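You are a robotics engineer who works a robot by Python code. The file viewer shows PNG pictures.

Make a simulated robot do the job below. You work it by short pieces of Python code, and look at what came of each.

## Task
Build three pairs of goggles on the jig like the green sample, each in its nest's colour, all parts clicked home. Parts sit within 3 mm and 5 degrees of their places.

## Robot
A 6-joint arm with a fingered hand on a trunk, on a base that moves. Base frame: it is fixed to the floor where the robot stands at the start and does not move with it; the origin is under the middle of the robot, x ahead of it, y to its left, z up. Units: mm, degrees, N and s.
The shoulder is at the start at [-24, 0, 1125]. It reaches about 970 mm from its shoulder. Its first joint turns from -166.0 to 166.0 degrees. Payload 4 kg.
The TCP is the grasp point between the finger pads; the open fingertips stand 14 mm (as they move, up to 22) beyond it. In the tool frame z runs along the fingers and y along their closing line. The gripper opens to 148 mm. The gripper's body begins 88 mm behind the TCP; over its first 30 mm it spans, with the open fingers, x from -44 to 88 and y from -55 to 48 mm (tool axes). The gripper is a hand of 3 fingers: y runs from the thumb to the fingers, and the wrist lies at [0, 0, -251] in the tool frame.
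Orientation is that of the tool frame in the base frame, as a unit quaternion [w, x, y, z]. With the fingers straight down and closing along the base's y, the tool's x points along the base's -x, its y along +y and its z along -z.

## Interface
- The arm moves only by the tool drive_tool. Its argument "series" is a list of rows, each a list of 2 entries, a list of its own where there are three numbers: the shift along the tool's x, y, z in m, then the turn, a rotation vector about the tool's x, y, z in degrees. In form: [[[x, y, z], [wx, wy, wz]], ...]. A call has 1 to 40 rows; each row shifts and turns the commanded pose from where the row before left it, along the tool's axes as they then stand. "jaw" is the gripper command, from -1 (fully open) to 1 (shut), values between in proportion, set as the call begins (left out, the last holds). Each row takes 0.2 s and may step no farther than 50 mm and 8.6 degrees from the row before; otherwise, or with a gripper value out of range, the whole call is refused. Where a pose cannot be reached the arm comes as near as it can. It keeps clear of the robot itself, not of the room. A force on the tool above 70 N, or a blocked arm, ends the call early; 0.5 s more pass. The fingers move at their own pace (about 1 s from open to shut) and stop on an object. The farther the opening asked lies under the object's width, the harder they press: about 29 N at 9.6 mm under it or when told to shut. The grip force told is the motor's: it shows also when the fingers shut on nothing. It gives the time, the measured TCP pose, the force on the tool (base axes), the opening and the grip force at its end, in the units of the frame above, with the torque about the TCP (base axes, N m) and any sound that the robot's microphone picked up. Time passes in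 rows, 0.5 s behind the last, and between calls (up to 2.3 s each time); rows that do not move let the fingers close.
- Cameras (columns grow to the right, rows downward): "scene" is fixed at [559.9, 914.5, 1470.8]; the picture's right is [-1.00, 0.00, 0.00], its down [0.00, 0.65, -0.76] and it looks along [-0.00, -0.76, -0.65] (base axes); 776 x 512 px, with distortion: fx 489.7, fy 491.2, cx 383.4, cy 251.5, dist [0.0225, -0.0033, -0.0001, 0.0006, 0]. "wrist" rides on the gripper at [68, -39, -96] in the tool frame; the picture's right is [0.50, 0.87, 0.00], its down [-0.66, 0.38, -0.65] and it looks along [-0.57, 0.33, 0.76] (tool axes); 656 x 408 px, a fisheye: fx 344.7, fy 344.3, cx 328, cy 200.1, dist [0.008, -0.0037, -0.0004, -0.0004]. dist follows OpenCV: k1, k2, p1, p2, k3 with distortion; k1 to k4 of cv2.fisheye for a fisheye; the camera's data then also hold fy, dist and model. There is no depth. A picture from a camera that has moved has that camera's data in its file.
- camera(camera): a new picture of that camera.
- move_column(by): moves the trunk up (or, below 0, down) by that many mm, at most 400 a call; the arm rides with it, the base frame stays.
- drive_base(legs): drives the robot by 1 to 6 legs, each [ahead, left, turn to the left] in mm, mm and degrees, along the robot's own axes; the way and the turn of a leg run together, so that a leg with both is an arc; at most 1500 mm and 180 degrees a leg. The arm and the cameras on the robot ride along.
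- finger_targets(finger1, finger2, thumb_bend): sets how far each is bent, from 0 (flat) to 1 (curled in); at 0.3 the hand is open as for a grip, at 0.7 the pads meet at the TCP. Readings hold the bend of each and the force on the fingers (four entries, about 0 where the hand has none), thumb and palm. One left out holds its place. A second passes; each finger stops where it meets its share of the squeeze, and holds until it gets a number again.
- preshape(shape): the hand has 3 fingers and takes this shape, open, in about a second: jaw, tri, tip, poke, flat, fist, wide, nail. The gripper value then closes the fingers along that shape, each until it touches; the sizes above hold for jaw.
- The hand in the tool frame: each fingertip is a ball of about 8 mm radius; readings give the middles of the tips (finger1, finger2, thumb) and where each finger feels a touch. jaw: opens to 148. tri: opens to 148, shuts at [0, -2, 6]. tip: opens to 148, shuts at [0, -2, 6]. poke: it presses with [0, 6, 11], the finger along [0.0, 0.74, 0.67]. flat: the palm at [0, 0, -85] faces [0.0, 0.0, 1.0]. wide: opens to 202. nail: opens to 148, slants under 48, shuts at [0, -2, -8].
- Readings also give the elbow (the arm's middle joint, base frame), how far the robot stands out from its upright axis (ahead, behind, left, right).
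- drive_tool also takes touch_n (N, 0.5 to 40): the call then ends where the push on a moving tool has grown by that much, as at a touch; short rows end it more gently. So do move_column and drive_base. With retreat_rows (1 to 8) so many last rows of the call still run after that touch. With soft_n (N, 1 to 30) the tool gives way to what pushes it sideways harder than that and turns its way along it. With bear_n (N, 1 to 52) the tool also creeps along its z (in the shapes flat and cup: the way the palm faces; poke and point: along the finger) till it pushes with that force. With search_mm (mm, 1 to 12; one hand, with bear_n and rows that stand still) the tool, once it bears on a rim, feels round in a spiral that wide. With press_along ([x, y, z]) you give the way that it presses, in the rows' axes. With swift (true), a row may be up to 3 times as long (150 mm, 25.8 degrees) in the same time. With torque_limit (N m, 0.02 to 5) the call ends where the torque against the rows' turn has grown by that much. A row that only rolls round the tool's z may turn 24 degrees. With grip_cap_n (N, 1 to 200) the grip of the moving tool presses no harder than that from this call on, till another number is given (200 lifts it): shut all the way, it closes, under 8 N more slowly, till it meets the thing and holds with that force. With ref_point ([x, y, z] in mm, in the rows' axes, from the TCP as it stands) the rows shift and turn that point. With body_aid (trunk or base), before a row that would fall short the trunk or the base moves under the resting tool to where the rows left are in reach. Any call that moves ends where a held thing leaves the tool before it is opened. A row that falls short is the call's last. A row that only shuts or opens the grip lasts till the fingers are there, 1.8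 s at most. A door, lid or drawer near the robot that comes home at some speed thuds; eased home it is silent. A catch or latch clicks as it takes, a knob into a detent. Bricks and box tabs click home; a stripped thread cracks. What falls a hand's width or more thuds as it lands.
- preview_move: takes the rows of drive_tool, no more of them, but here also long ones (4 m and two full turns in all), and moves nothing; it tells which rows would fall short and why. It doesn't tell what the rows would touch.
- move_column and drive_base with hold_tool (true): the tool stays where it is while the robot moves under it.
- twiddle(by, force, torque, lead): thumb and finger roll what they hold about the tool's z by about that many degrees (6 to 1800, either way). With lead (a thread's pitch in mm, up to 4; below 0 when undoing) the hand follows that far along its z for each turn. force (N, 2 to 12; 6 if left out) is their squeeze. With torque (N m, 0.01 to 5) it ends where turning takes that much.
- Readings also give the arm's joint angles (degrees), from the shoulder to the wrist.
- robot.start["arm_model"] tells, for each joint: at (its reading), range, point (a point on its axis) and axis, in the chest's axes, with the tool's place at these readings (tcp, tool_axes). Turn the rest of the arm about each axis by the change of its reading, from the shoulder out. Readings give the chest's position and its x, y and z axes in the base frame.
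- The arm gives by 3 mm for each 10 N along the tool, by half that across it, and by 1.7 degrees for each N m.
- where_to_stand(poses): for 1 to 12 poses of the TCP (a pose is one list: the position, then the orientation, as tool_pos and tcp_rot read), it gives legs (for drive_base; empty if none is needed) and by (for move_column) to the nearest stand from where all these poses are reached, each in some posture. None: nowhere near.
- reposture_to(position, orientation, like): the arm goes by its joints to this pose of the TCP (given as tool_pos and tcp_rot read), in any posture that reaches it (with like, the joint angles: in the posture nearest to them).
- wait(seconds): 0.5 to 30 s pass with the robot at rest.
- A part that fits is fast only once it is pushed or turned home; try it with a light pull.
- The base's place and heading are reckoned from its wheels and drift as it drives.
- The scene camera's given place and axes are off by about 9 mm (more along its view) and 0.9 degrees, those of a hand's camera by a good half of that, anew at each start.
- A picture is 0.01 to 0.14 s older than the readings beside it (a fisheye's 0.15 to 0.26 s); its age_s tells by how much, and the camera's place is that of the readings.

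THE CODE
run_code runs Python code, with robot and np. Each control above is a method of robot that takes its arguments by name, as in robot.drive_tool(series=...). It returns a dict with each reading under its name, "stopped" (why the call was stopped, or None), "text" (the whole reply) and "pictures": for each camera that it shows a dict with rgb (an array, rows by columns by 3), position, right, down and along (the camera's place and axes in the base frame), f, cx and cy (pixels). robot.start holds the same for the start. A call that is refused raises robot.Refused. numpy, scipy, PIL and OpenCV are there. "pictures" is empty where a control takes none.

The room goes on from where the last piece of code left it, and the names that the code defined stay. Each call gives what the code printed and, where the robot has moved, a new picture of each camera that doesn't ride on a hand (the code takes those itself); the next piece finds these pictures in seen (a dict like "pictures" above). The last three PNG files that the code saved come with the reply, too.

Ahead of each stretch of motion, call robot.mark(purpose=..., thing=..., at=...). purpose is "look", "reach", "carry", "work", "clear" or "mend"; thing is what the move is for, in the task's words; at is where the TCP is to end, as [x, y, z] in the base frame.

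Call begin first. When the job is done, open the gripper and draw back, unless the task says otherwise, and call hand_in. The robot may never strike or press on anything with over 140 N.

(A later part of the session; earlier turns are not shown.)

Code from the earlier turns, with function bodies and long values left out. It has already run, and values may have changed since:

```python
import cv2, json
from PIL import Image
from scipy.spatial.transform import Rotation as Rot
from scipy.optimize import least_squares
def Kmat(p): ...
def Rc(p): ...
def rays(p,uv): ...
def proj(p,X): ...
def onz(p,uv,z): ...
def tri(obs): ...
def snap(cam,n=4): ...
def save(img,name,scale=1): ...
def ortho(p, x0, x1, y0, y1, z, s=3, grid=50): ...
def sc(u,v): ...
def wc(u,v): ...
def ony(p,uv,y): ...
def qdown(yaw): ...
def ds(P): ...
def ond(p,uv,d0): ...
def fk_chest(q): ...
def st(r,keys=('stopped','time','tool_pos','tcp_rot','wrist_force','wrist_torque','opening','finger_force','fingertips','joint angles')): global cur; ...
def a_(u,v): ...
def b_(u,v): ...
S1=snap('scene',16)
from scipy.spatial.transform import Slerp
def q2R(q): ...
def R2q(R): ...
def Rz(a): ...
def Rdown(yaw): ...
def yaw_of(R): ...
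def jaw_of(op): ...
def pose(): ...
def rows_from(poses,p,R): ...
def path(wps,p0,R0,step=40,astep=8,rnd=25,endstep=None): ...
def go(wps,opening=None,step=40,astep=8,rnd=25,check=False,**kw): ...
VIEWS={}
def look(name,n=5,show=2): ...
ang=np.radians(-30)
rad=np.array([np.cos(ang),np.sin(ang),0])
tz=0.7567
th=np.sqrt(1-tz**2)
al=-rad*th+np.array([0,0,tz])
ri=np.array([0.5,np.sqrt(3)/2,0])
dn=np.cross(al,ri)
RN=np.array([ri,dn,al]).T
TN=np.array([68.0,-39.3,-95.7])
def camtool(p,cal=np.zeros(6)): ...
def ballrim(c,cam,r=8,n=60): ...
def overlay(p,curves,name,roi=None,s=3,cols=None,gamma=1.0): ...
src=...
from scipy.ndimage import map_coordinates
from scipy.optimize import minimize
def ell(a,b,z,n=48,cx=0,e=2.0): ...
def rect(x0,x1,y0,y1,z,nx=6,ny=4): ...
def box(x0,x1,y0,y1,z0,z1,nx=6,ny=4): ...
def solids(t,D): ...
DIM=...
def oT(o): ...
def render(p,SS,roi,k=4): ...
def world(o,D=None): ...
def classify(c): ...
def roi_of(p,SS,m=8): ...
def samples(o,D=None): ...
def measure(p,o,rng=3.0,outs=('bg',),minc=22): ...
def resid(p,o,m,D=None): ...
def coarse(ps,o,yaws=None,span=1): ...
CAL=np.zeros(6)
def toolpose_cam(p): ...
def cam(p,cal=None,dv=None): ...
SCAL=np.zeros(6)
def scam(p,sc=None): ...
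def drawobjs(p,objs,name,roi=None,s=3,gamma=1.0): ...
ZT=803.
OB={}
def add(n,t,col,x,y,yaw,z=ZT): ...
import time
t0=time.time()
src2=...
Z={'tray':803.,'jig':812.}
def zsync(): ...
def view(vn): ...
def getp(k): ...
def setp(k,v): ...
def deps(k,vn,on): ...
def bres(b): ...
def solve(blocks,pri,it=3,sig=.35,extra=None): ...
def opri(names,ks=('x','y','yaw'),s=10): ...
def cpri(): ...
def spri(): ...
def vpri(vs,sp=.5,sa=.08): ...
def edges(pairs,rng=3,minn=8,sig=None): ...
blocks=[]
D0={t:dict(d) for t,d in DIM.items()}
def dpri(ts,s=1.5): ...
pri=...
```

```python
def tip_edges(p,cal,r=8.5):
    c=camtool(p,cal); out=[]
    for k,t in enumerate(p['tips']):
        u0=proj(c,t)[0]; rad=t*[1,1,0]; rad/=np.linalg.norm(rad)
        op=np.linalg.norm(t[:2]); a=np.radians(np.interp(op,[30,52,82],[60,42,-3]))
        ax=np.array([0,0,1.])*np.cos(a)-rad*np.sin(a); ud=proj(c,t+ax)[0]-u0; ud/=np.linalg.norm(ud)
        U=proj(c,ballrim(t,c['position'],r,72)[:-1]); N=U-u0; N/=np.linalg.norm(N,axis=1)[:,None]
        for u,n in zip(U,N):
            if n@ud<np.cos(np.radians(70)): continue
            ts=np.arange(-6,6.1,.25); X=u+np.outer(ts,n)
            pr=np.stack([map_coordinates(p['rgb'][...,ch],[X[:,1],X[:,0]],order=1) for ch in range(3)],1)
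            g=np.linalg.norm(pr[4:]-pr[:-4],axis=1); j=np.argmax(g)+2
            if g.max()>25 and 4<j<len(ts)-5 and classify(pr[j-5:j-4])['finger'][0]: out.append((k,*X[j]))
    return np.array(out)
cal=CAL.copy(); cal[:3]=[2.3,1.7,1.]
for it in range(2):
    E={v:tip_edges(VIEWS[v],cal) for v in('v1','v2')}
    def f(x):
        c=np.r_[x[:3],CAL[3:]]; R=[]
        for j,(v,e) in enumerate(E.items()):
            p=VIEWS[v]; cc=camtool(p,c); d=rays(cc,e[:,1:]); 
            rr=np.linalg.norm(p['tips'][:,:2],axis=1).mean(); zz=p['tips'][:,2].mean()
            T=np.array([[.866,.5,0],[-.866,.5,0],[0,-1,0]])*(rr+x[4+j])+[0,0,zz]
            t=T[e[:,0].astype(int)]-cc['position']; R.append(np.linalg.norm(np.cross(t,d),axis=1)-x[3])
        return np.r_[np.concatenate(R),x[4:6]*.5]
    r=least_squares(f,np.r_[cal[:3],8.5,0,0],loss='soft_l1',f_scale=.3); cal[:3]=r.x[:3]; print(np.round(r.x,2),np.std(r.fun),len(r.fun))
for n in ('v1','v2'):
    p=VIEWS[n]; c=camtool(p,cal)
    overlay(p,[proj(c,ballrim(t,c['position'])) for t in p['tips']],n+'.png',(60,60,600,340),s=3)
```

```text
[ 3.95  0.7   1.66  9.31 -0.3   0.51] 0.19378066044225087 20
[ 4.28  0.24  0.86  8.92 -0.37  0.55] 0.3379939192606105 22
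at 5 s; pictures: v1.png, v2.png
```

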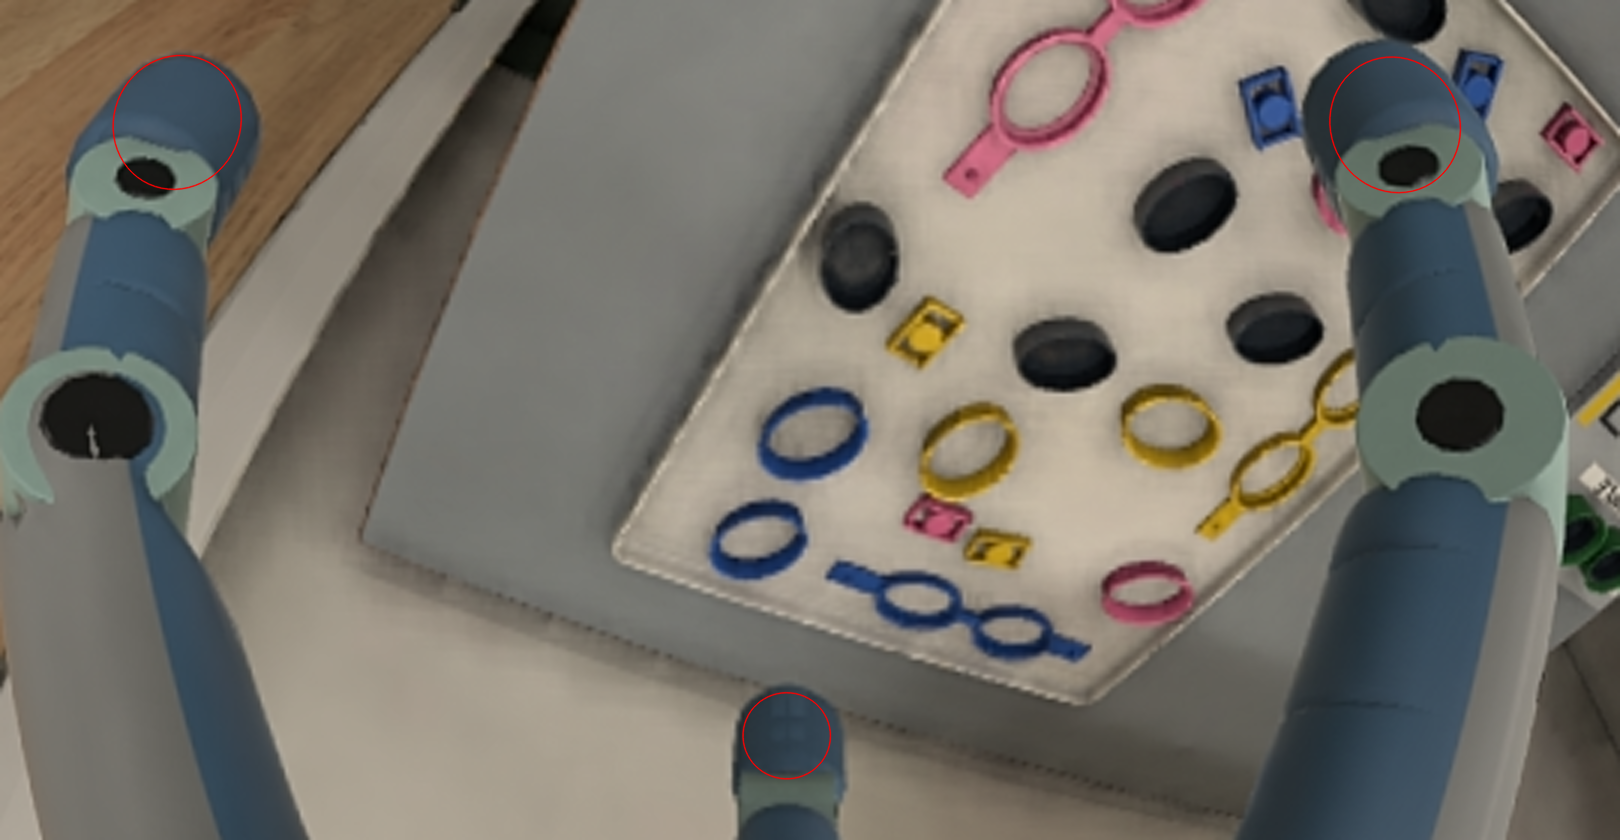

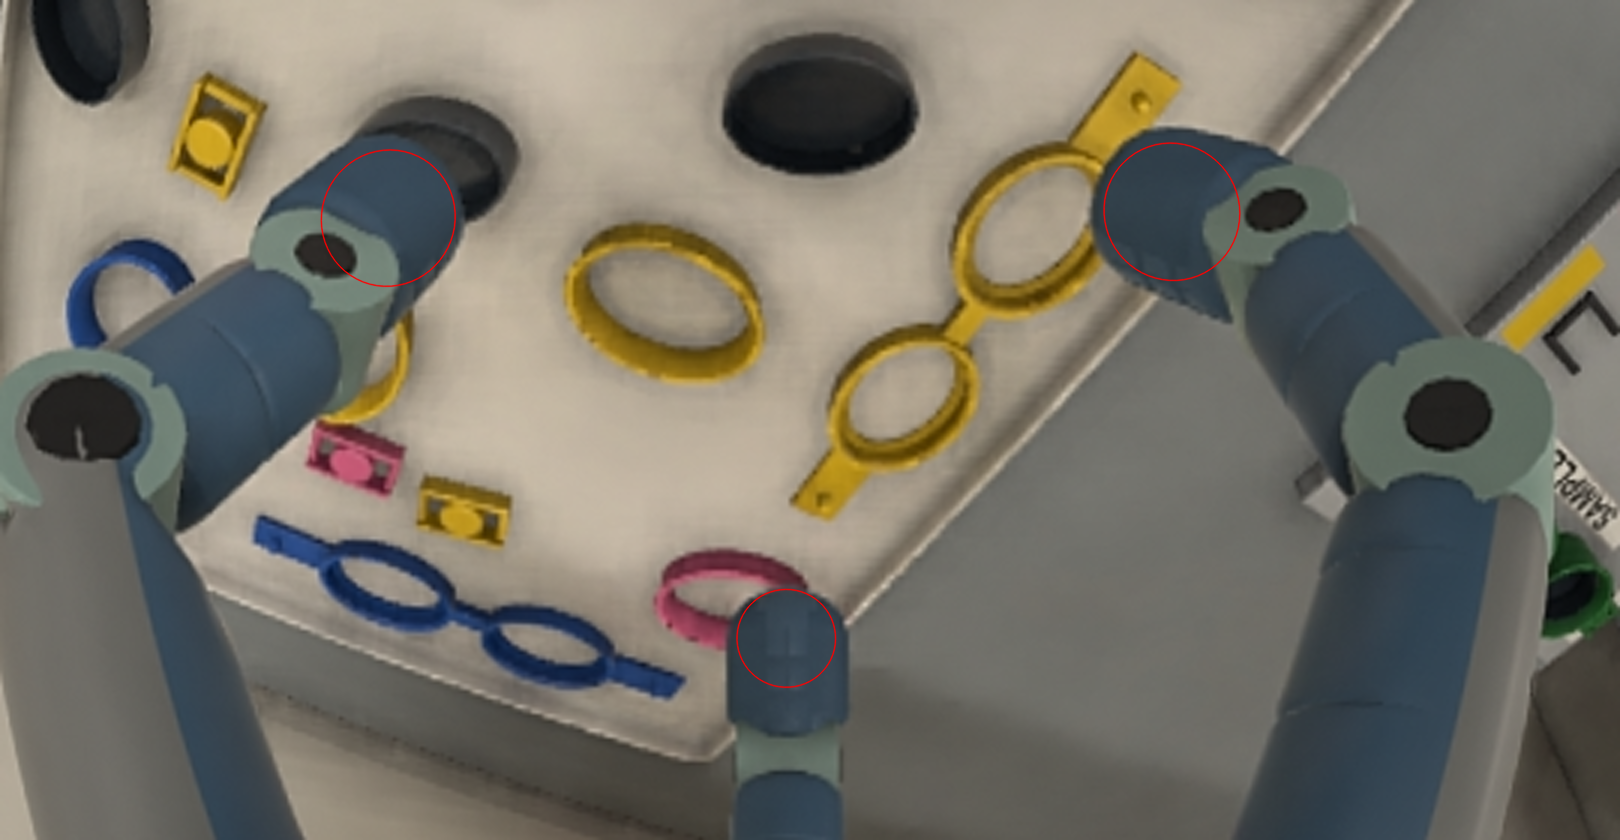

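```python
CP=np.array([3.8,.7,1.2])
def cpri(): return {('c',i):((CP[i],[.8,.8,.6][i]) if i<3 else (0,.4)) for i in range(6)}
for rng in (2,):
    B=edges([(v,n) for v in('v1','v2','s1') for n in OB],rng)
    pri={**opri(OB),**cpri(),**spri(),**vpri(['v1','v2']),('z','tray'):(803,10),**dpri(['lens','ring','frame','clip'])}
    rms,sd=solve(B,pri,3); print(len(B),rms,Z,np.round(CAL,2),np.round(SCAL,2))
print({n:np.round([o['x'],o['y'],o['yaw']],1).tolist() for n,o in OB.items()})
def joint(p,uv,k=0,w=10):
    c=camtool(p,CAL); d=rays(c,uv)[0]
    rad=np.array([.866,.5,0]) if k==0 else np.array([0,-1.,0]); n=np.array([.5,-.866,0]) if k==0 else np.array([1.,0,0])
    t=(w-c['position']@n)/(d@n); X=c['position']+t*d; return np.round([X@rad,X[2]],1)
print('open148',joint(VIEWS['v1'],wc(1058,230)),joint(VIEWS['v1'],wc(1093,398)),joint(VIEWS['v1'],wc(217,237),2),joint(VIEWS['v1'],wc(184,397),2))
print('open90',joint(VIEWS['v2'],wc(970,259)),joint(VIEWS['v2'],wc(1086,396)),joint(VIEWS['v2'],wc(336,290),2),joint(VIEWS['v2'],wc(175,397),2))
def s5(u,v): return (180+(u+.5)/5-.5,160+(v+.5)/5-.5)
def v4(u,v): return (250+(u+.5)/4-.5,(v+.5)/4-.5)
for a,b in [(s5(50,462),v4(688,1176)),(s5(403,51),v4(58,975)),(s5(1178,680),v4(1420,447))]:
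    X,e=tri([(view('s1'),a),(view('v1'),b)]); print(np.round(X,1),np.round(ds(X),1),e)
for n,a,b in [('FR top',a_(990,128),b_(540,213)),('FR bot',a_(997,155),b_(537,165)),('FL top',a_(168,860),b_(1303,236)),('FL bot',a_(188,893),b_(1297,211))]:
    X,e=tri([(view('s1'),a),(view('v1'),b)]); print(n,np.round(X),np.round(ds(X)),e)
print({n:np.round(ds([o['x'],o['y']])).tolist() for n,o in OB.items()})
```

```text
56 0.31609811982295405 {'tray': np.float64(797.1896541682089), 'jig': 812.0} [ 3.35  0.49  1.16 -0.11 -0.15 -0.19] [-13.42   0.7   -4.54   0.32  -0.03   0.86]
{'L1': [485.6, 111.6, 81.4], 'L2': [557.0, 229.1, -50.4], 'L3': [604.4, 63.0, -31.5], 'L4': [651.3, 137.5, -72.2], 'L5': [692.3, 41.6, -78.2], 'L6': [666.1, -64.1, 9.1], 'Ry1': [721.2, 113.3, 74.7], 'Ry2': [760.8, 17.9, -14.0], 'Rp1': [570.4, 146.3, -77.9], 'Rp2': [843.2, 161.9, -89.3], 'Rb1': [767.6, -59.2, -34.6], 'Rb2': [847.3, -69.1, -30.9], 'Fy': [705.1, 197.0, -13.1], 'Fp': [541.4, 1.0, -22.1], 'Fb': [889.0, 64.6, 75.3], 'Cy1': [698.7, -24.5, -20.6], 'Cy2': [827.7, 60.2, 87.1], 'Cp1': [812.5, 20.3, 77.4], 'Cp2': [507.1, 243.9, 77.0], 'Cb1': [552.7, 82.1, 41.1], 'Cb2': [509.0, 173.3, 13.5]}
open148 [ 72.6 -16.6] [ 62.2 -46.3] [ 73.3 -19. ] [ 62.5 -46.7]
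open90 [ 59.1 -14.6] [ 61.6 -45.6] [ 53.8 -19.1] [ 63.5 -47.2]
[950.3 171.1 808.7] [554.3 463.4] [array([0.2, 0.2]), array([-0.1,  0.3])]
[ 871.2 -143.8  807.8] [569.2 139. ] [array([0.2, 0.2]), array([-0.1,  0.3])]
[497.4 284.2 806.6] [ 88.  441.2] [array([-0.4, -0. ]), array([ 0.3, -0.4])]
FR top [ 812.   71. 1044.] [451. 327.] [array([0.2, 0.4]), array([-0.2,  0.6])]
FR bot [ 811.   71. 1031.] [450. 328.] [array([0.2, 0.3]), array([-0.2,  0.4])]
FL top [ 946.  532. 1043.] [446. 808.] [array([1.1, 1. ]), array([-0.2,  0.7])]
FL bot [ 945.  533. 1031.] [445. 809.] [array([0.9, 0.8]), array([-0.2,  0.5])]
{'L1': [126.0, 273.0], 'L2': [161.0, 406.0], 'L3': [254.0, 260.0], 'L4': [278.0, 345.0], 'L5': [345.0, 265.0], 'L6': [350.0, 156.0], 'Ry1': [352.0, 342.0], 'Ry2': [417.0, 262.0], 'Rp1': [198.0, 330.0], 'Rp2': [454.0, 424.0], 'Rb1': [446.0, 190.0], 'Rb2': [525.0, 204.0], 'Fy': [312.0, 418.0], 'Fp': [212.0, 183.0], 'Fb': [526.0, 344.0], 'Cy1': [370.0, 204.0], 'Cy2': [469.0, 322.0], 'Cp1': [466.0, 279.0], 'Cp2': [109.0, 405.0], 'Cb1': [199.0, 264.0], 'Cb2': [131.0, 338.0]}
at 5 s; pictures: none, as the robot has not moved
```

```python
EST=None
def pose_view(vn):
    p=VIEWS[vn]; t,R=toolpose_cam(p); dv=p.get('dv',np.zeros(6))
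    return t+dv[:3],Rot.from_rotvec(np.radians(dv[3:])).as_matrix()@R
def rpose(): return np.array(cur['tool_pos'],float), q2R(cur['tcp_rot'])
def pose(): return EST
def dpose(a,b): return np.round(a[0]-b[0],2).tolist(),np.round(np.degrees(Rot.from_matrix(a[1]@b[1].T).as_rotvec()),2).tolist()
def go(wps,opening=None,step=40,astep=8,rnd=25,check=False,still=0,**kw):
    global EST
    p,R=EST; ps=path(wps,p,R,step,astep,rnd); ps+= [ps[-1]]*still; rows=rows_from(ps,p,R)
    if check:
        print(len(rows),robot.preview_move(series=rows)['text']); return ps
    if opening is not None: kw['jaw']=jaw_of(opening)
    r=robot.drive_tool(series=rows,**kw); st(r)
    tgt=(np.array(wps[-1][0],float),wps[-1][1])
    print('   reading-aim',dpose(rpose(),tgt))
    EST=tgt if not r['stopped'] else rpose()
    return r
def look(name,n=5,show=2):
    p=snap('wrist',n); p['tp'],p['tR']=rpose(); p['tips']=np.array(cur['fingertips']); p['aim']=EST; VIEWS[name]=p
    if show: save(p['rgb'],name+'.png',show)
    print('   cam-aim',dpose(toolpose_cam(p),EST))
    return p
EST=pose_view('v2'); print(EST[0],rpose()[0])
def at_obj(o,x=0,y=0,z=0): R,t=oT(o); return t+R@np.array([x,y,z],float)
o=OB['Fy']; g=at_obj(o,-DIM['frame']['c'],2.8,0)
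go([(g+[0,0,50],Rdown(o['yaw']))],opening=57)
look('v3');
```

```text
[632.05632825 125.69548216 947.1767744 ] [632.2 125.8 947.5]
stopped: None | time: 6.1 | tool_pos: [675.0, 209.8, 848.2] | tcp_rot: [0.002, 0.115, 0.993, 0.0] | wrist_force: [0.8, -0.1, 0.5] | wrist_torque: [0.0, -0.04, -0.03] | opening: 57.0 | finger_force: 0.0 | fingertips: [[31.3, 18.2, 5.4], [-30.7, 18.0, 6.1], [-0.5, -36.1, 6.5]] | joint angles: [-17.4, 34.2, 0.0, 109.5, -4.8, 29.0, -71.9]
   EXTRA {"joints allow a turn about the tool's z of": [240.0, -100.0]}
   reading-aim ([2.65, 2.37, 1.01], [-0.03, -0.23, -0.14])
   cam-aim ([1.96, 1.12, -0.58], [-0.04, -0.17, -0.22])
at 6 s; pictures: scene, v3.png
```

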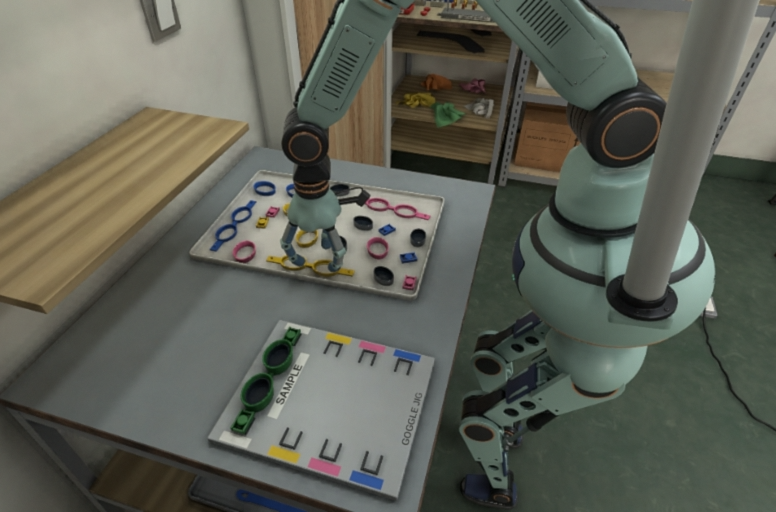

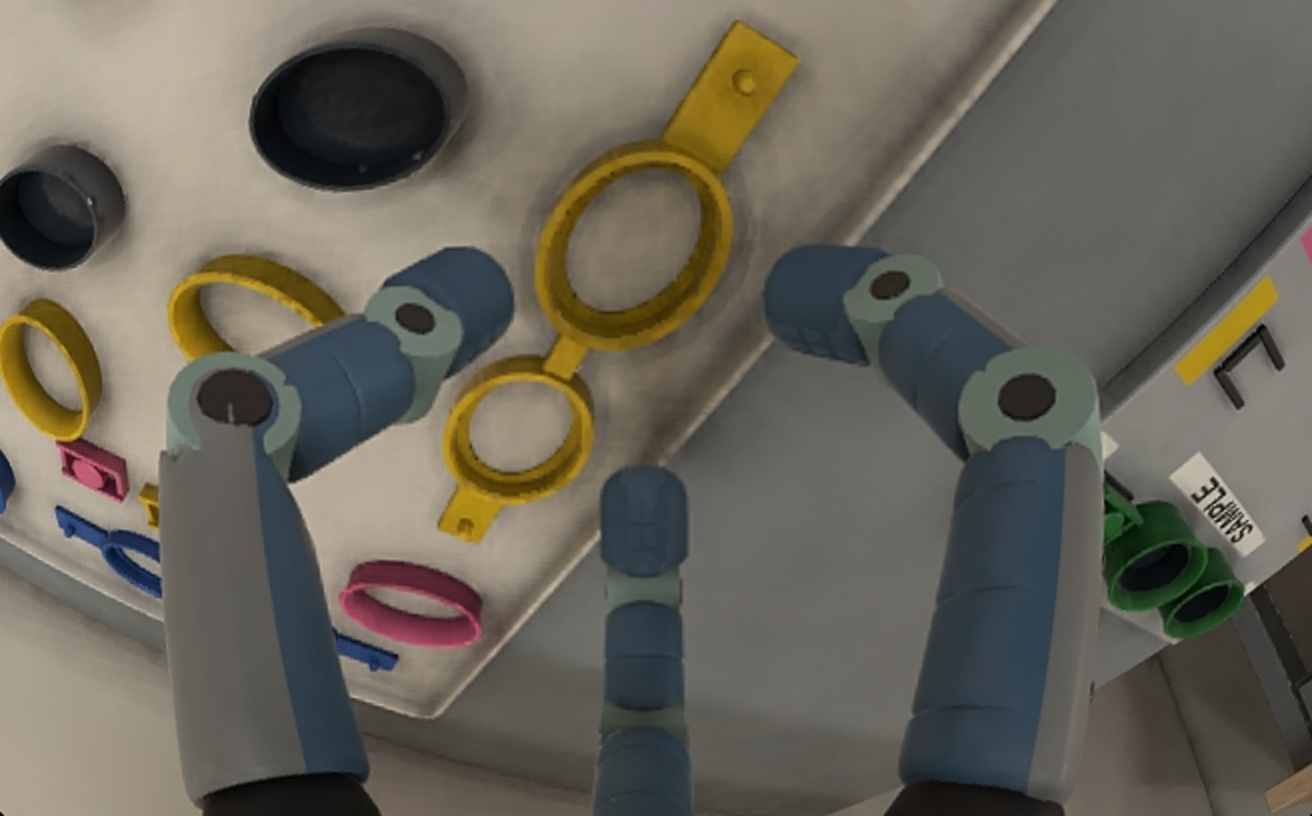

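```python
def vpri(vs,sp=.7,sa=.12): return {('v',v,i):(0,sp if i<3 else sa) for v in vs for i in range(6)}
vs=['v1','v2','v3']
for rng in (6,4):
    B=edges([('v3',n) for n in OB],rng,sig=1.5); print(len(B),solve(B,vpri(['v3'],2,.4),3)[0],np.round(VIEWS['v3']['dv'],2))
for rng in (3,2,2):
    B=edges([(v,n) for v in vs+['s1'] for n in OB],rng)
    pri={**opri(OB),**cpri(),**spri(),**vpri(vs),('z','tray'):(803,10),**dpri(['lens','ring','frame','clip'])}
    rms,sd=solve(B,pri,2); print(len(B),rms,Z,np.round(CAL,2),np.round(SCAL,2))
for v in vs: print(v,np.round(VIEWS[v]['dv'],2),'reading-est',dpose((VIEWS[v]['tp'],VIEWS[v]['tR']),pose_view(v)))
def dims():
    for t in DIM: print(t,{k:round(float(v),2) for k,v in DIM[t].items()})
dims(); print(OB['Fy'])
drawobjs(view('v3'),OB.values(),'a.png',(0,0,450,340),3)
save(VIEWS['v3']['rgb'][0:200,110:410],'b.png',5)
save(VIEWS['v3']['rgb'][130:330,530:656],'c.png',6)
```

```text
8 0.5104389487526122 [0.8  0.83 0.35 0.07 0.12 0.1 ]
8 0.5020414410591236 [0.82 0.83 0.28 0.05 0.11 0.11]
65 0.33226642154478503 {'tray': np.float64(797.4344557298106), 'jig': 812.0} [ 3.6   0.74  1.16 -0.09 -0.1  -0.2 ] [-14.22  -1.18  -6.27   0.29  -0.05   0.85]
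64 0.3285067316725256 {'tray': np.float64(797.3966344855), 'jig': 812.0} [ 3.7   0.72  1.16 -0.09 -0.08 -0.19] [-14.45  -1.43  -6.37   0.3   -0.05   0.86]
65 0.3281207075341736 {'tray': np.float64(797.4037267309427), 'jig': 812.0} [ 3.73  0.7   1.16 -0.08 -0.08 -0.2 ] [-14.24  -1.4   -6.46   0.29  -0.04   0.84]
v1 [-0.24  0.55  0.01  0.04 -0.06  0.03] reading-est ([0.8, 0.2, -1.13], [-0.19, -0.07, -0.02])
v2 [-0.05 -0.74 -0.33 -0.1  -0.02 -0.07] reading-est ([0.51, 0.35, 0.52], [0.1, 0.07, -0.0])
v3 [0.36 0.19 0.38 0.06 0.07 0.06] reading-est ([0.34, 1.06, 1.21], [-0.05, -0.13, 0.02])
lens {'a0': 23.61, 'b0': 16.5, 'a1': 23.58, 'b1': 16.57, 'h': 13.05, 'e': 1.98}
ring {'a0': 27.76, 'b0': 20.91, 'a1': 29.37, 'b1': 22.24, 'h': 12.77, 'lip': 1.32, 'w0': 3.22, 'w1': 2.74, 'e': 2.01}
frame {'c': 34.11, 'a': 27.63, 'b': 20.67, 'h': 7.01, 'w': 2.51, 'wl': 6.97, 'hl': 0.02, 'L': 91.31, 'tw': 7.93, 'th': 2.71, 'bw': 4.0, 'bh': 4.98, 'e': 2.01}
clip {'l': 15.95, 'w': 10.8, 'h': 5.8, 'r': 9.6, 'hk': 8.12}
label {'l': 22.0, 'w': 7.0}
U {'l': 24.0, 'w': 8.7, 'k': 3.0, 'h': 4.0}
{'t': 'frame', 'col': 'yellow', 'x': np.float64(703.7438288691669), 'y': np.float64(196.52698721038936), 'z': np.float64(797.4037267309427), 'yaw': np.float64(-13.098737857626269), 'on': 'tray'}
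at 6 s; pictures: a.png, b.png, c.png
```

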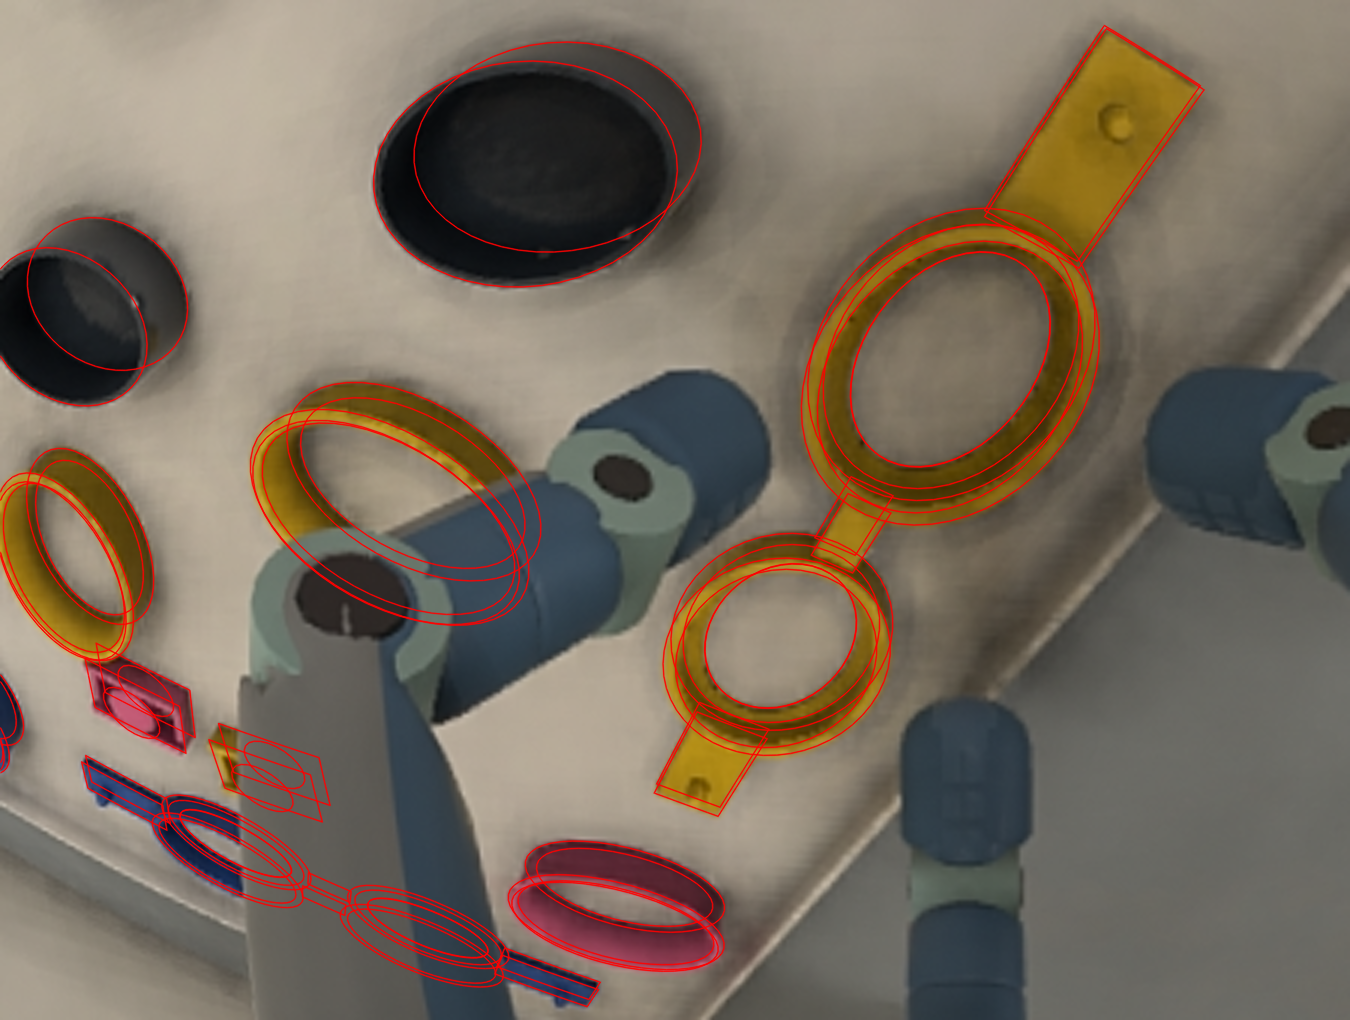

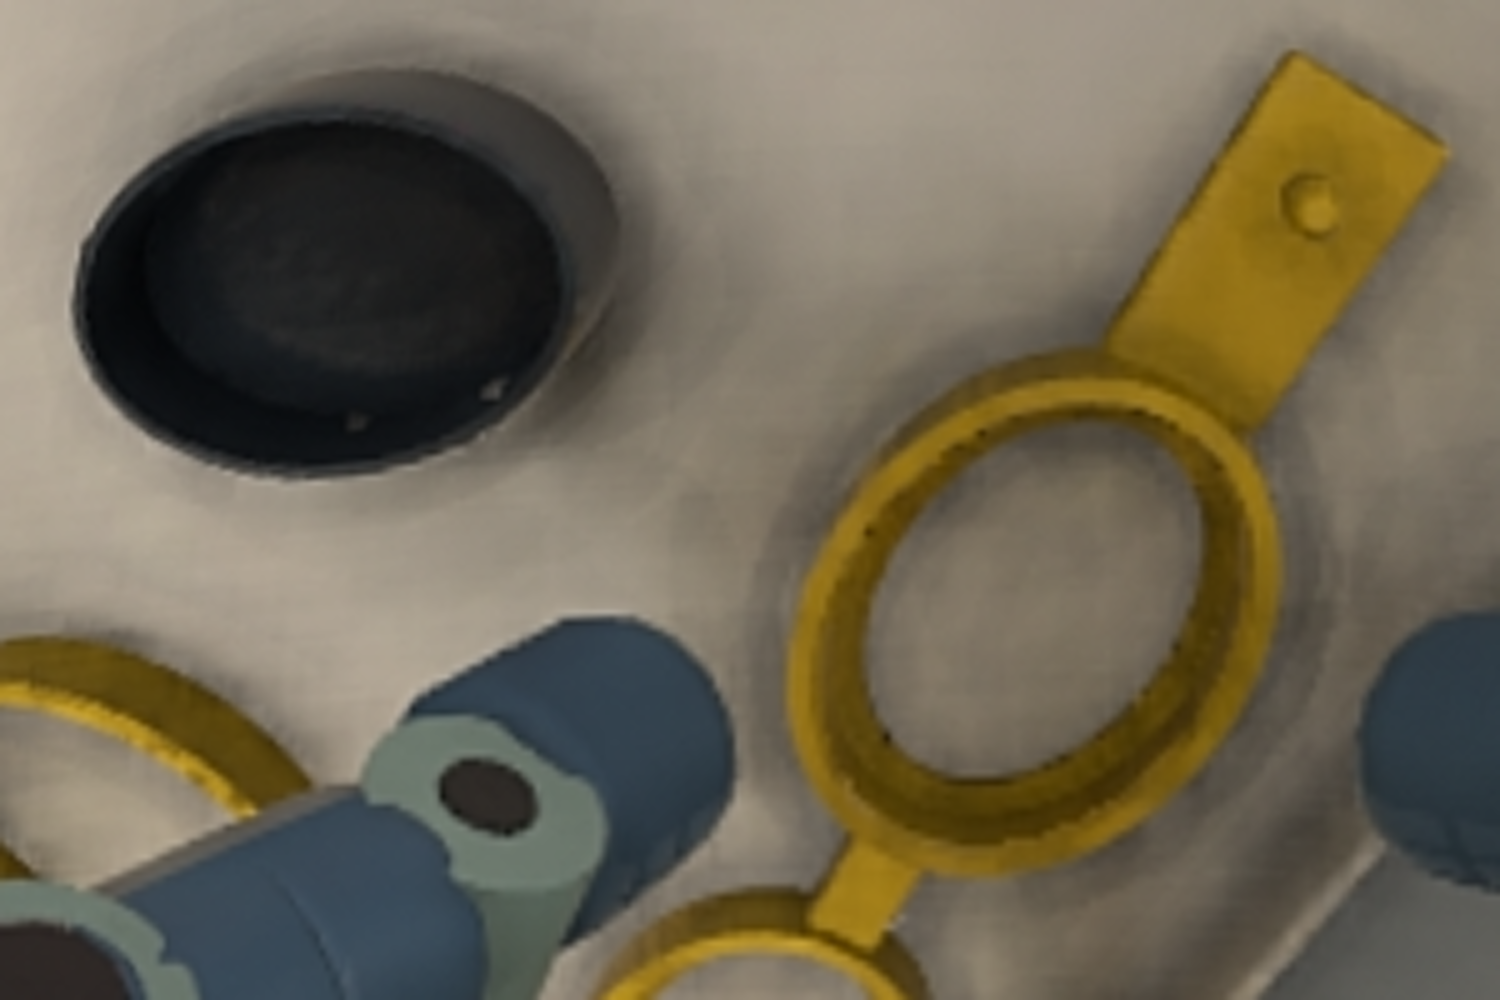

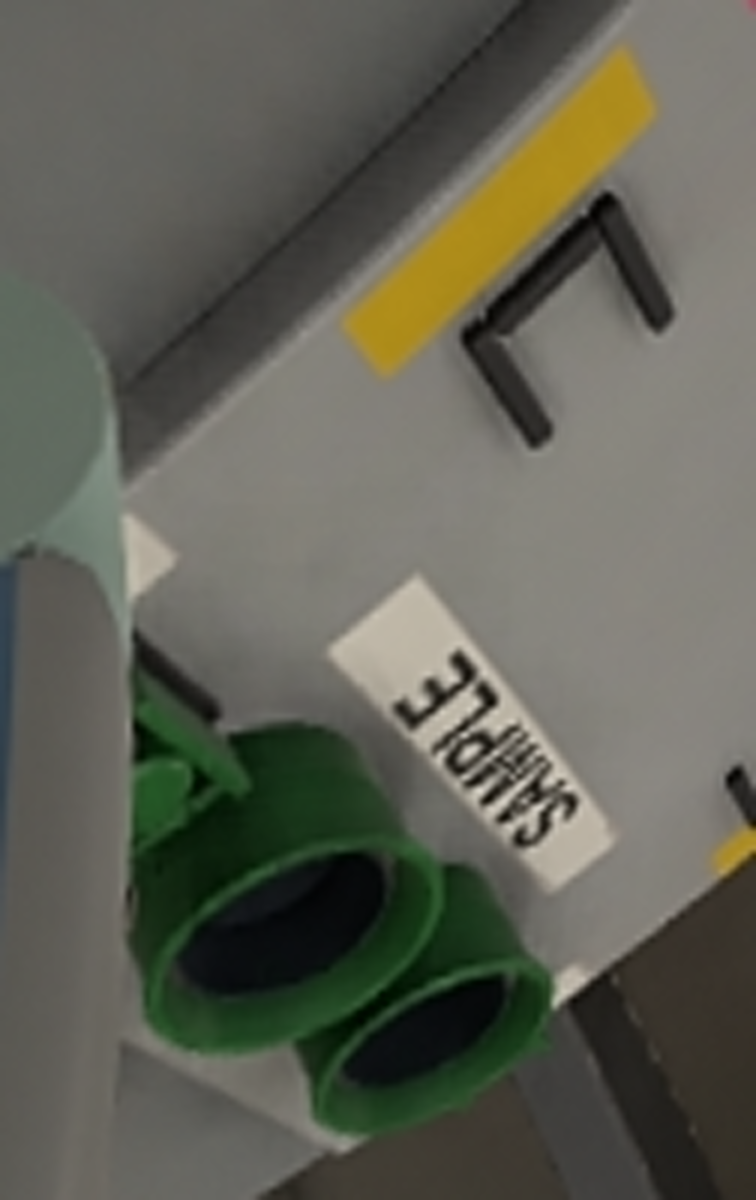

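```python
def line(p0,R0,p1,R1,fr):
    S=Slerp([0,1],Rot.from_matrix([R0,R1])); return [(p0+(p1-p0)*f,S(min(max(f,0),1)).as_matrix()) for f in fr]
def run(ps,**kw):
    global EST
    rows=rows_from(ps,*EST); r=robot.drive_tool(series=rows,**kw); st(r)
    print('   reading-aim',dpose(rpose(),ps[-1]))
    EST=ps[-1] if not r['stopped'] else rpose()
    return r
def descend(p1,R1,above=5,over=2,slow=1.0,fast=5,**kw):
    p0,R0=EST; a=p1+[0,0,above]; n=max(1,int(np.ceil(np.linalg.norm(a-p0)/fast)))
    fr=np.arange(1,n+1)/n; ps=[]
    S=Slerp([0,1],Rot.from_matrix([R0,R1]))
    for f in fr:
        h=min(1,f*1.6); ps.append((np.r_[(p0+(a-p0)*h)[:2],p0[2]+(a[2]-p0[2])*f],S(h).as_matrix()))
    m=int(np.ceil((above+over)/slow))
    ps+=[(a-[0,0,(above+over)*(i+1)/m],R1) for i in range(m)]
    return run(ps,**kw)
EST=pose_view('v3')
o=OB['Fy']; g=at_obj(o,-DIM['frame']['c'],2.8,14)
r=descend(g,Rdown(o['yaw']),above=3,over=3,touch_n=2.5)
print(g,r['text'])
look('v4');
```

```text
stopped: stopped in row 8: the force on the tool changed by as much as was asked; the commanded pose now lies on the row's line, as far along as the tool got | time: 8.2 | tool_pos: [668.3, 205.8, 818.4] | tcp_rot: [0.002, 0.111, 0.994, 0.0] | wrist_force: [1.1, 0.5, 0.4] | wrist_torque: [0.02, 0.0, 0.0] | opening: 57.0 | finger_force: 0.0 | fingertips: [[30.4, 19.1, 6.0], [-30.7, 18.0, 6.1], [-0.5, -36.1, 6.5]] | joint angles: [-16.7, 37.1, 0.0, 110.3, -5.1, 25.2, -72.6]
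   EXTRA {'touch': [[33.1, 15.3, 14.8], None, None], "joints allow a turn about the tool's z of": [240.0, -100.0], 'stopped in row 8': "the force on the tool changed by as much as was asked; the commanded pose now lies on the row's line, as far along as the tool got"}
   reading-aim ([-2.85, -1.19, 10.0], [-0.03, -0.23, 0.36])
[671.15166727 206.98546349 811.40372673] time: 8.2
tool_pos: [668.3, 205.8, 818.4]
tcp_rot: [0.002, 0.111, 0.994, 0.0]
wrist_force: [1.1, 0.5, 0.4]
wrist_torque: [0.02, 0.0, 0.0]
opening: 57.0
finger_force: 0.0
shape: jaw
bend: [0.55, 0.55, 0.55]
finger forces: [0.4, 0.0, 0.0, 0.0, 0.0, 0.0]
fingertips: [[30.4, 19.1, 6.0], [-30.7, 18.0, 6.1], [-0.5, -36.1, 6.5]]
touch: [[33.1, 15.3, 14.8], -, -]
joint angles: [-16.7, 37.1, 0.0, 110.3, -5.1, 25.2, -72.6]
elbow: [490.1, 192.5, 1365.9]
joints allow a turn about the tool's z of: [240.0, -100.0]
trunk travel left (down, up): [-275.0, 42.0]
robot x, y, heading: [220.9, 197.7, -16.7]
stands out: [493.0, 278.0, 342.0, 260.0]
chest position: [167.8, 211.7, 1129.3]
chest axes: [[0.95, -0.283, -0.1322], [0.2856, 0.9584, 0.0], [0.1267, -0.0378, 0.9912]]
stopped in row 8: the force on the tool changed by as much as was asked; the commanded pose now lies on the row's line, as far along as the tool got
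   cam-aim ([-0.32, -1.3, -1.39], [0.03, 0.14, -0.11])
at 8 s; pictures: scene, v4.png
```

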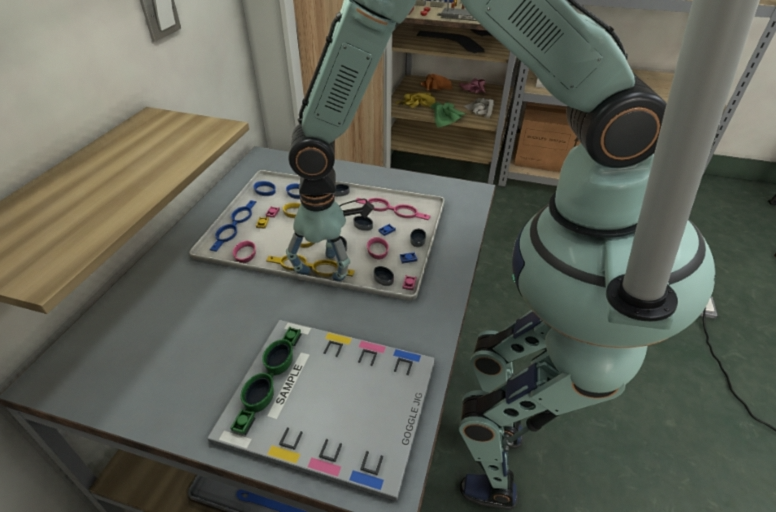

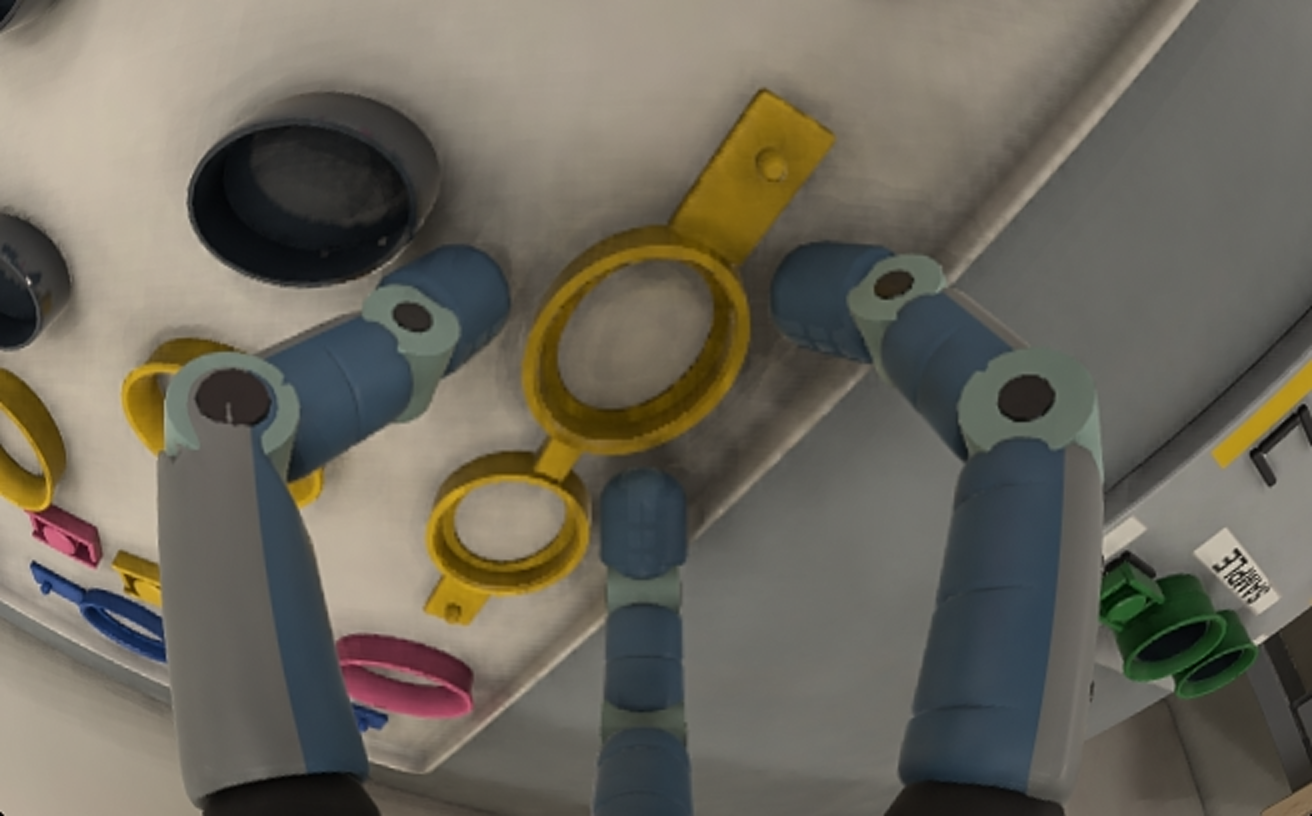

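```python
def locate(vn,names=None,rngs=(6,3,2),sp=1.0,sa=.15,quiet=False):
    for rng in rngs:
        B=edges([(vn,n) for n in (names or OB)],rng,sig=max(.5,rng/5)); rms,sd=solve(B,vpri([vn],sp,sa),2)
    if not quiet: print('   locate',vn,[(b[1],len(b[2])) for b in B],round(rms,2),np.round(VIEWS[vn]['dv'],2),'est-aim',dpose(pose_view(vn),VIEWS[vn]['aim']))
locate('v4'); t,R=pose_view('v4'); print(t)
Ro,to=oT(OB['Fy'])
print('tips in frame coords',np.round((VIEWS['v4']['tips']@R.T+t-to)@Ro,1), 'touch',np.round((R@np.array([33.1,15.3,14.8])+t-to)@Ro,1))
p=VIEWS['v4']; c=camtool(p,CAL)
cs=[proj(c,ballrim(t_,c['position'])) for t_ in p['tips']]+[proj(c,ballrim(np.array([33.1,15.3,14.8]),c['position'],1))]
cv=view('v4')
for c_,m in world(OB['Fy']):
    for cc in c_: cs.append(proj(cv,np.r_[cc,cc[:1]]))
overlay(p,cs,'a.png',(170,30,500,320),4)
S3=snap('scene',12); VIEWS['s3']=S3
cv=view('s3'); 
overlay(S3,[proj(cv,ballrim(R@t_+t,cv['position'])) for t_ in p['tips']],'b.png',(255,190,385,300),9);
```

```text
locate v4 [('L4', 41), ('L5', 21), ('Ry1', 29), ('Ry2', 31), ('Rp2', 45), ('Fy', 222), ('Fb', 42), ('Cy2', 14), ('Cp1', 21)] 0.4 [ 0.7   1.36  0.26  0.18 -0.1   0.12] est-aim ([0.37, 0.06, -1.13], [0.2, 0.05, 0.02])
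[668.67096761 205.85894729 817.27049314]
tips in frame coords [[-66.8  20.1  13.9]
 [ -5.7  19.4  13.9]
 [-35.5 -34.9  13.2]] touch [-69.4  16.3   5. ]
at 8 s; pictures: a.png, b.png
```

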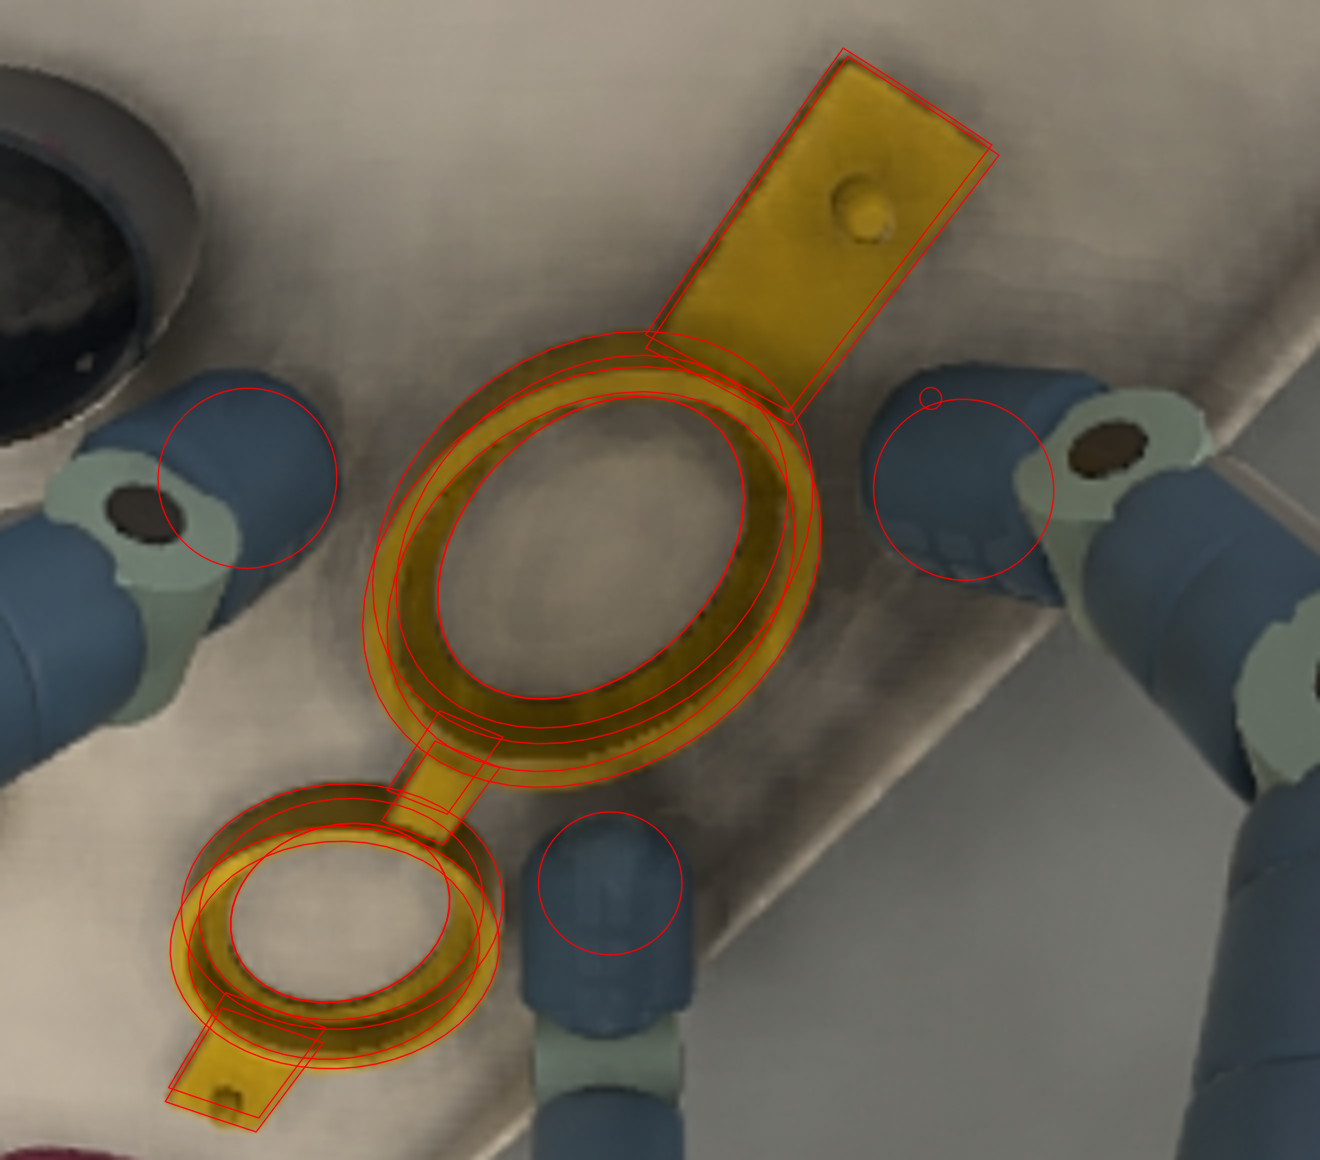

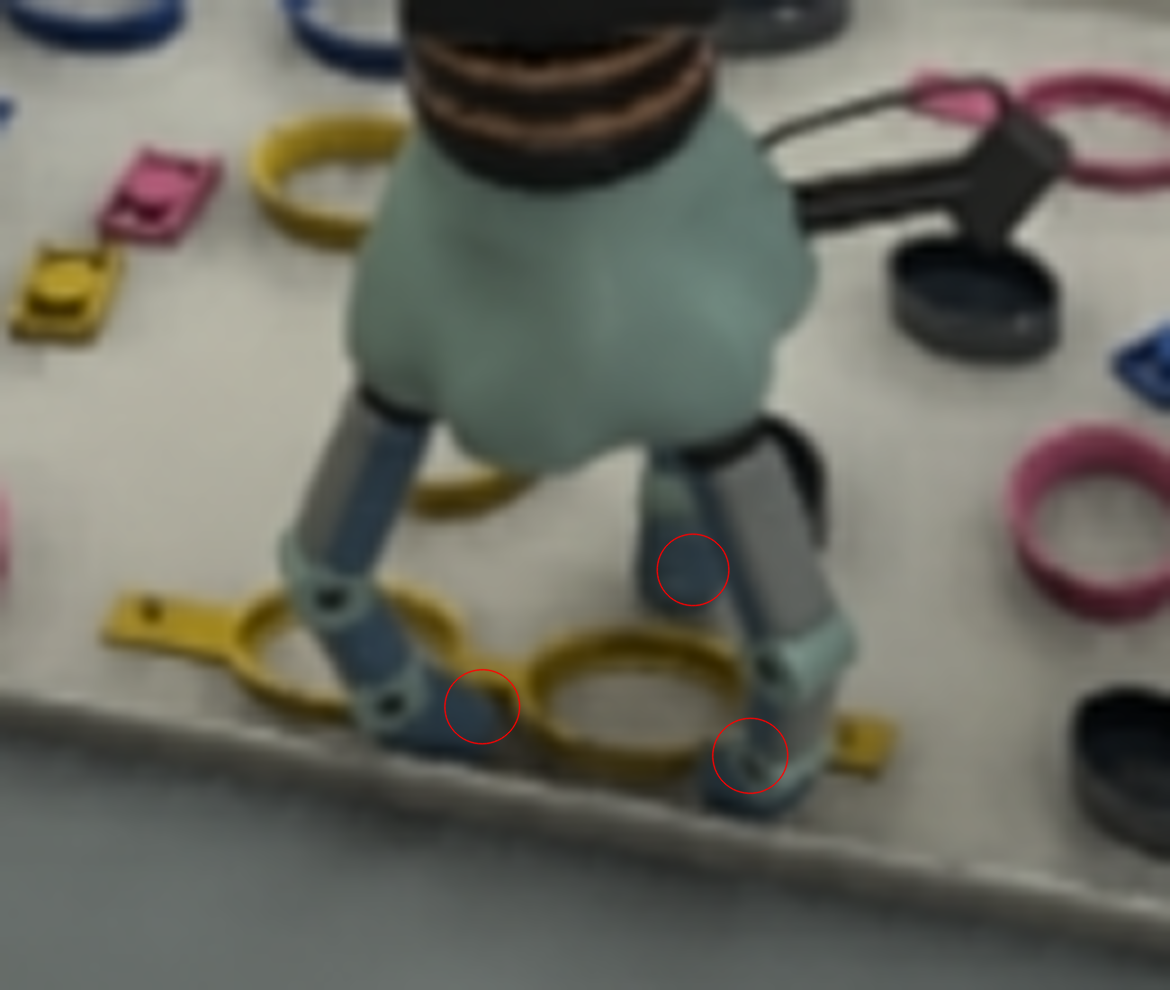

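```python
CP=np.array([7.1,-1.25,-3.95])
def cpri(): return {('c',i):((CP[i],[1,1,.3][i]) if i<3 else (0,.4)) for i in range(6)}
vs=['v1','v2','v3','v4']
B=edges([(v,n) for v in vs+['s1'] for n in OB],2)
pri={**opri(OB),**cpri(),**spri(),**vpri(vs),('z','tray'):(803,10),**dpri(['lens','ring','frame','clip'])}
rms,sd=solve(B,pri,3); print(len(B),rms,Z,np.round(CAL,2),np.round(SCAL,2))
for v in vs: print(v,np.round(VIEWS[v]['dv'],2),'reading-est',dpose((VIEWS[v]['tp'],VIEWS[v]['tR']),pose_view(v)))
dims()
t,R=pose_view('v4'); Ro,to=oT(OB['Fy'])
print('tips in frame coords',np.round((VIEWS['v4']['tips']@R.T+t-to)@Ro,1))
cv=view('s3'); p=VIEWS['v4']
def circ(z,r): return np.r_[ell(r,r,z),ell(r,r,z)[:1]]
overlay(S3,[proj(cv,ballrim(R@t_+t,cv['position'])) for t_ in p['tips']]+[proj(cv,circ(z,29)@R.T+t) for z in (-165,-178)],'b.png',(255,170,385,300),9);
ims=[]
for n in ('v1','v2','v3'):
    p=VIEWS[n]; c=camtool(p,CAL)
    ims.append(overlay(p,[proj(c,ballrim(t_,c['position'])) for t_ in p['tips']],None,(60,60,600,340),s=2))
Image.fromarray(np.vstack(ims)).save('a.png')
```

```text
74 0.33226857579755636 {'tray': np.float64(802.5444604663206), 'jig': 812.0} [ 6.31 -0.84 -3.95 -0.13 -0.07 -0.21] [-16.95  -3.23  -2.1    0.28  -0.04   0.82]
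v1 [-0.25  0.33 -0.26  0.   -0.04  0.01] reading-est ([0.82, 0.43, -0.86], [-0.15, -0.09, 0.0])
v2 [-0.12 -1.09 -0.41 -0.15  0.01 -0.1 ] reading-est ([0.58, 0.7, 0.6], [0.14, 0.03, 0.03])
v3 [ 0.23 -0.17  0.38  0.02  0.11  0.02] reading-est ([0.46, 1.41, 1.21], [-0.0, -0.16, 0.05])
v4 [ 0.55  1.05  0.31  0.14 -0.07  0.09] reading-est ([-0.22, 0.26, 1.08], [-0.16, -0.08, 0.02])
lens {'a0': 23.54, 'b0': 16.5, 'a1': 23.58, 'b1': 16.59, 'h': 13.23, 'e': 1.97}
ring {'a0': 27.69, 'b0': 20.84, 'a1': 29.33, 'b1': 22.17, 'h': 12.85, 'lip': 1.23, 'w0': 3.11, 'w1': 2.64, 'e': 2.01}
frame {'c': 34.06, 'a': 27.55, 'b': 20.63, 'h': 7.27, 'w': 2.44, 'wl': 6.91, 'hl': 0.04, 'L': 91.14, 'tw': 7.86, 'th': 2.92, 'bw': 3.97, 'bh': 5.1, 'e': 2.01}
clip {'l': 15.91, 'w': 10.79, 'h': 5.82, 'r': 9.7, 'hk': 8.03}
label {'l': 22.0, 'w': 7.0}
U {'l': 24.0, 'w': 8.7, 'k': 3.0, 'h': 4.0}
tips in frame coords [[-64.1  21.6   8.8]
 [ -3.   20.9   8.8]
 [-32.8 -33.4   8.2]]
at 8 s; pictures: b.png, a.png
```

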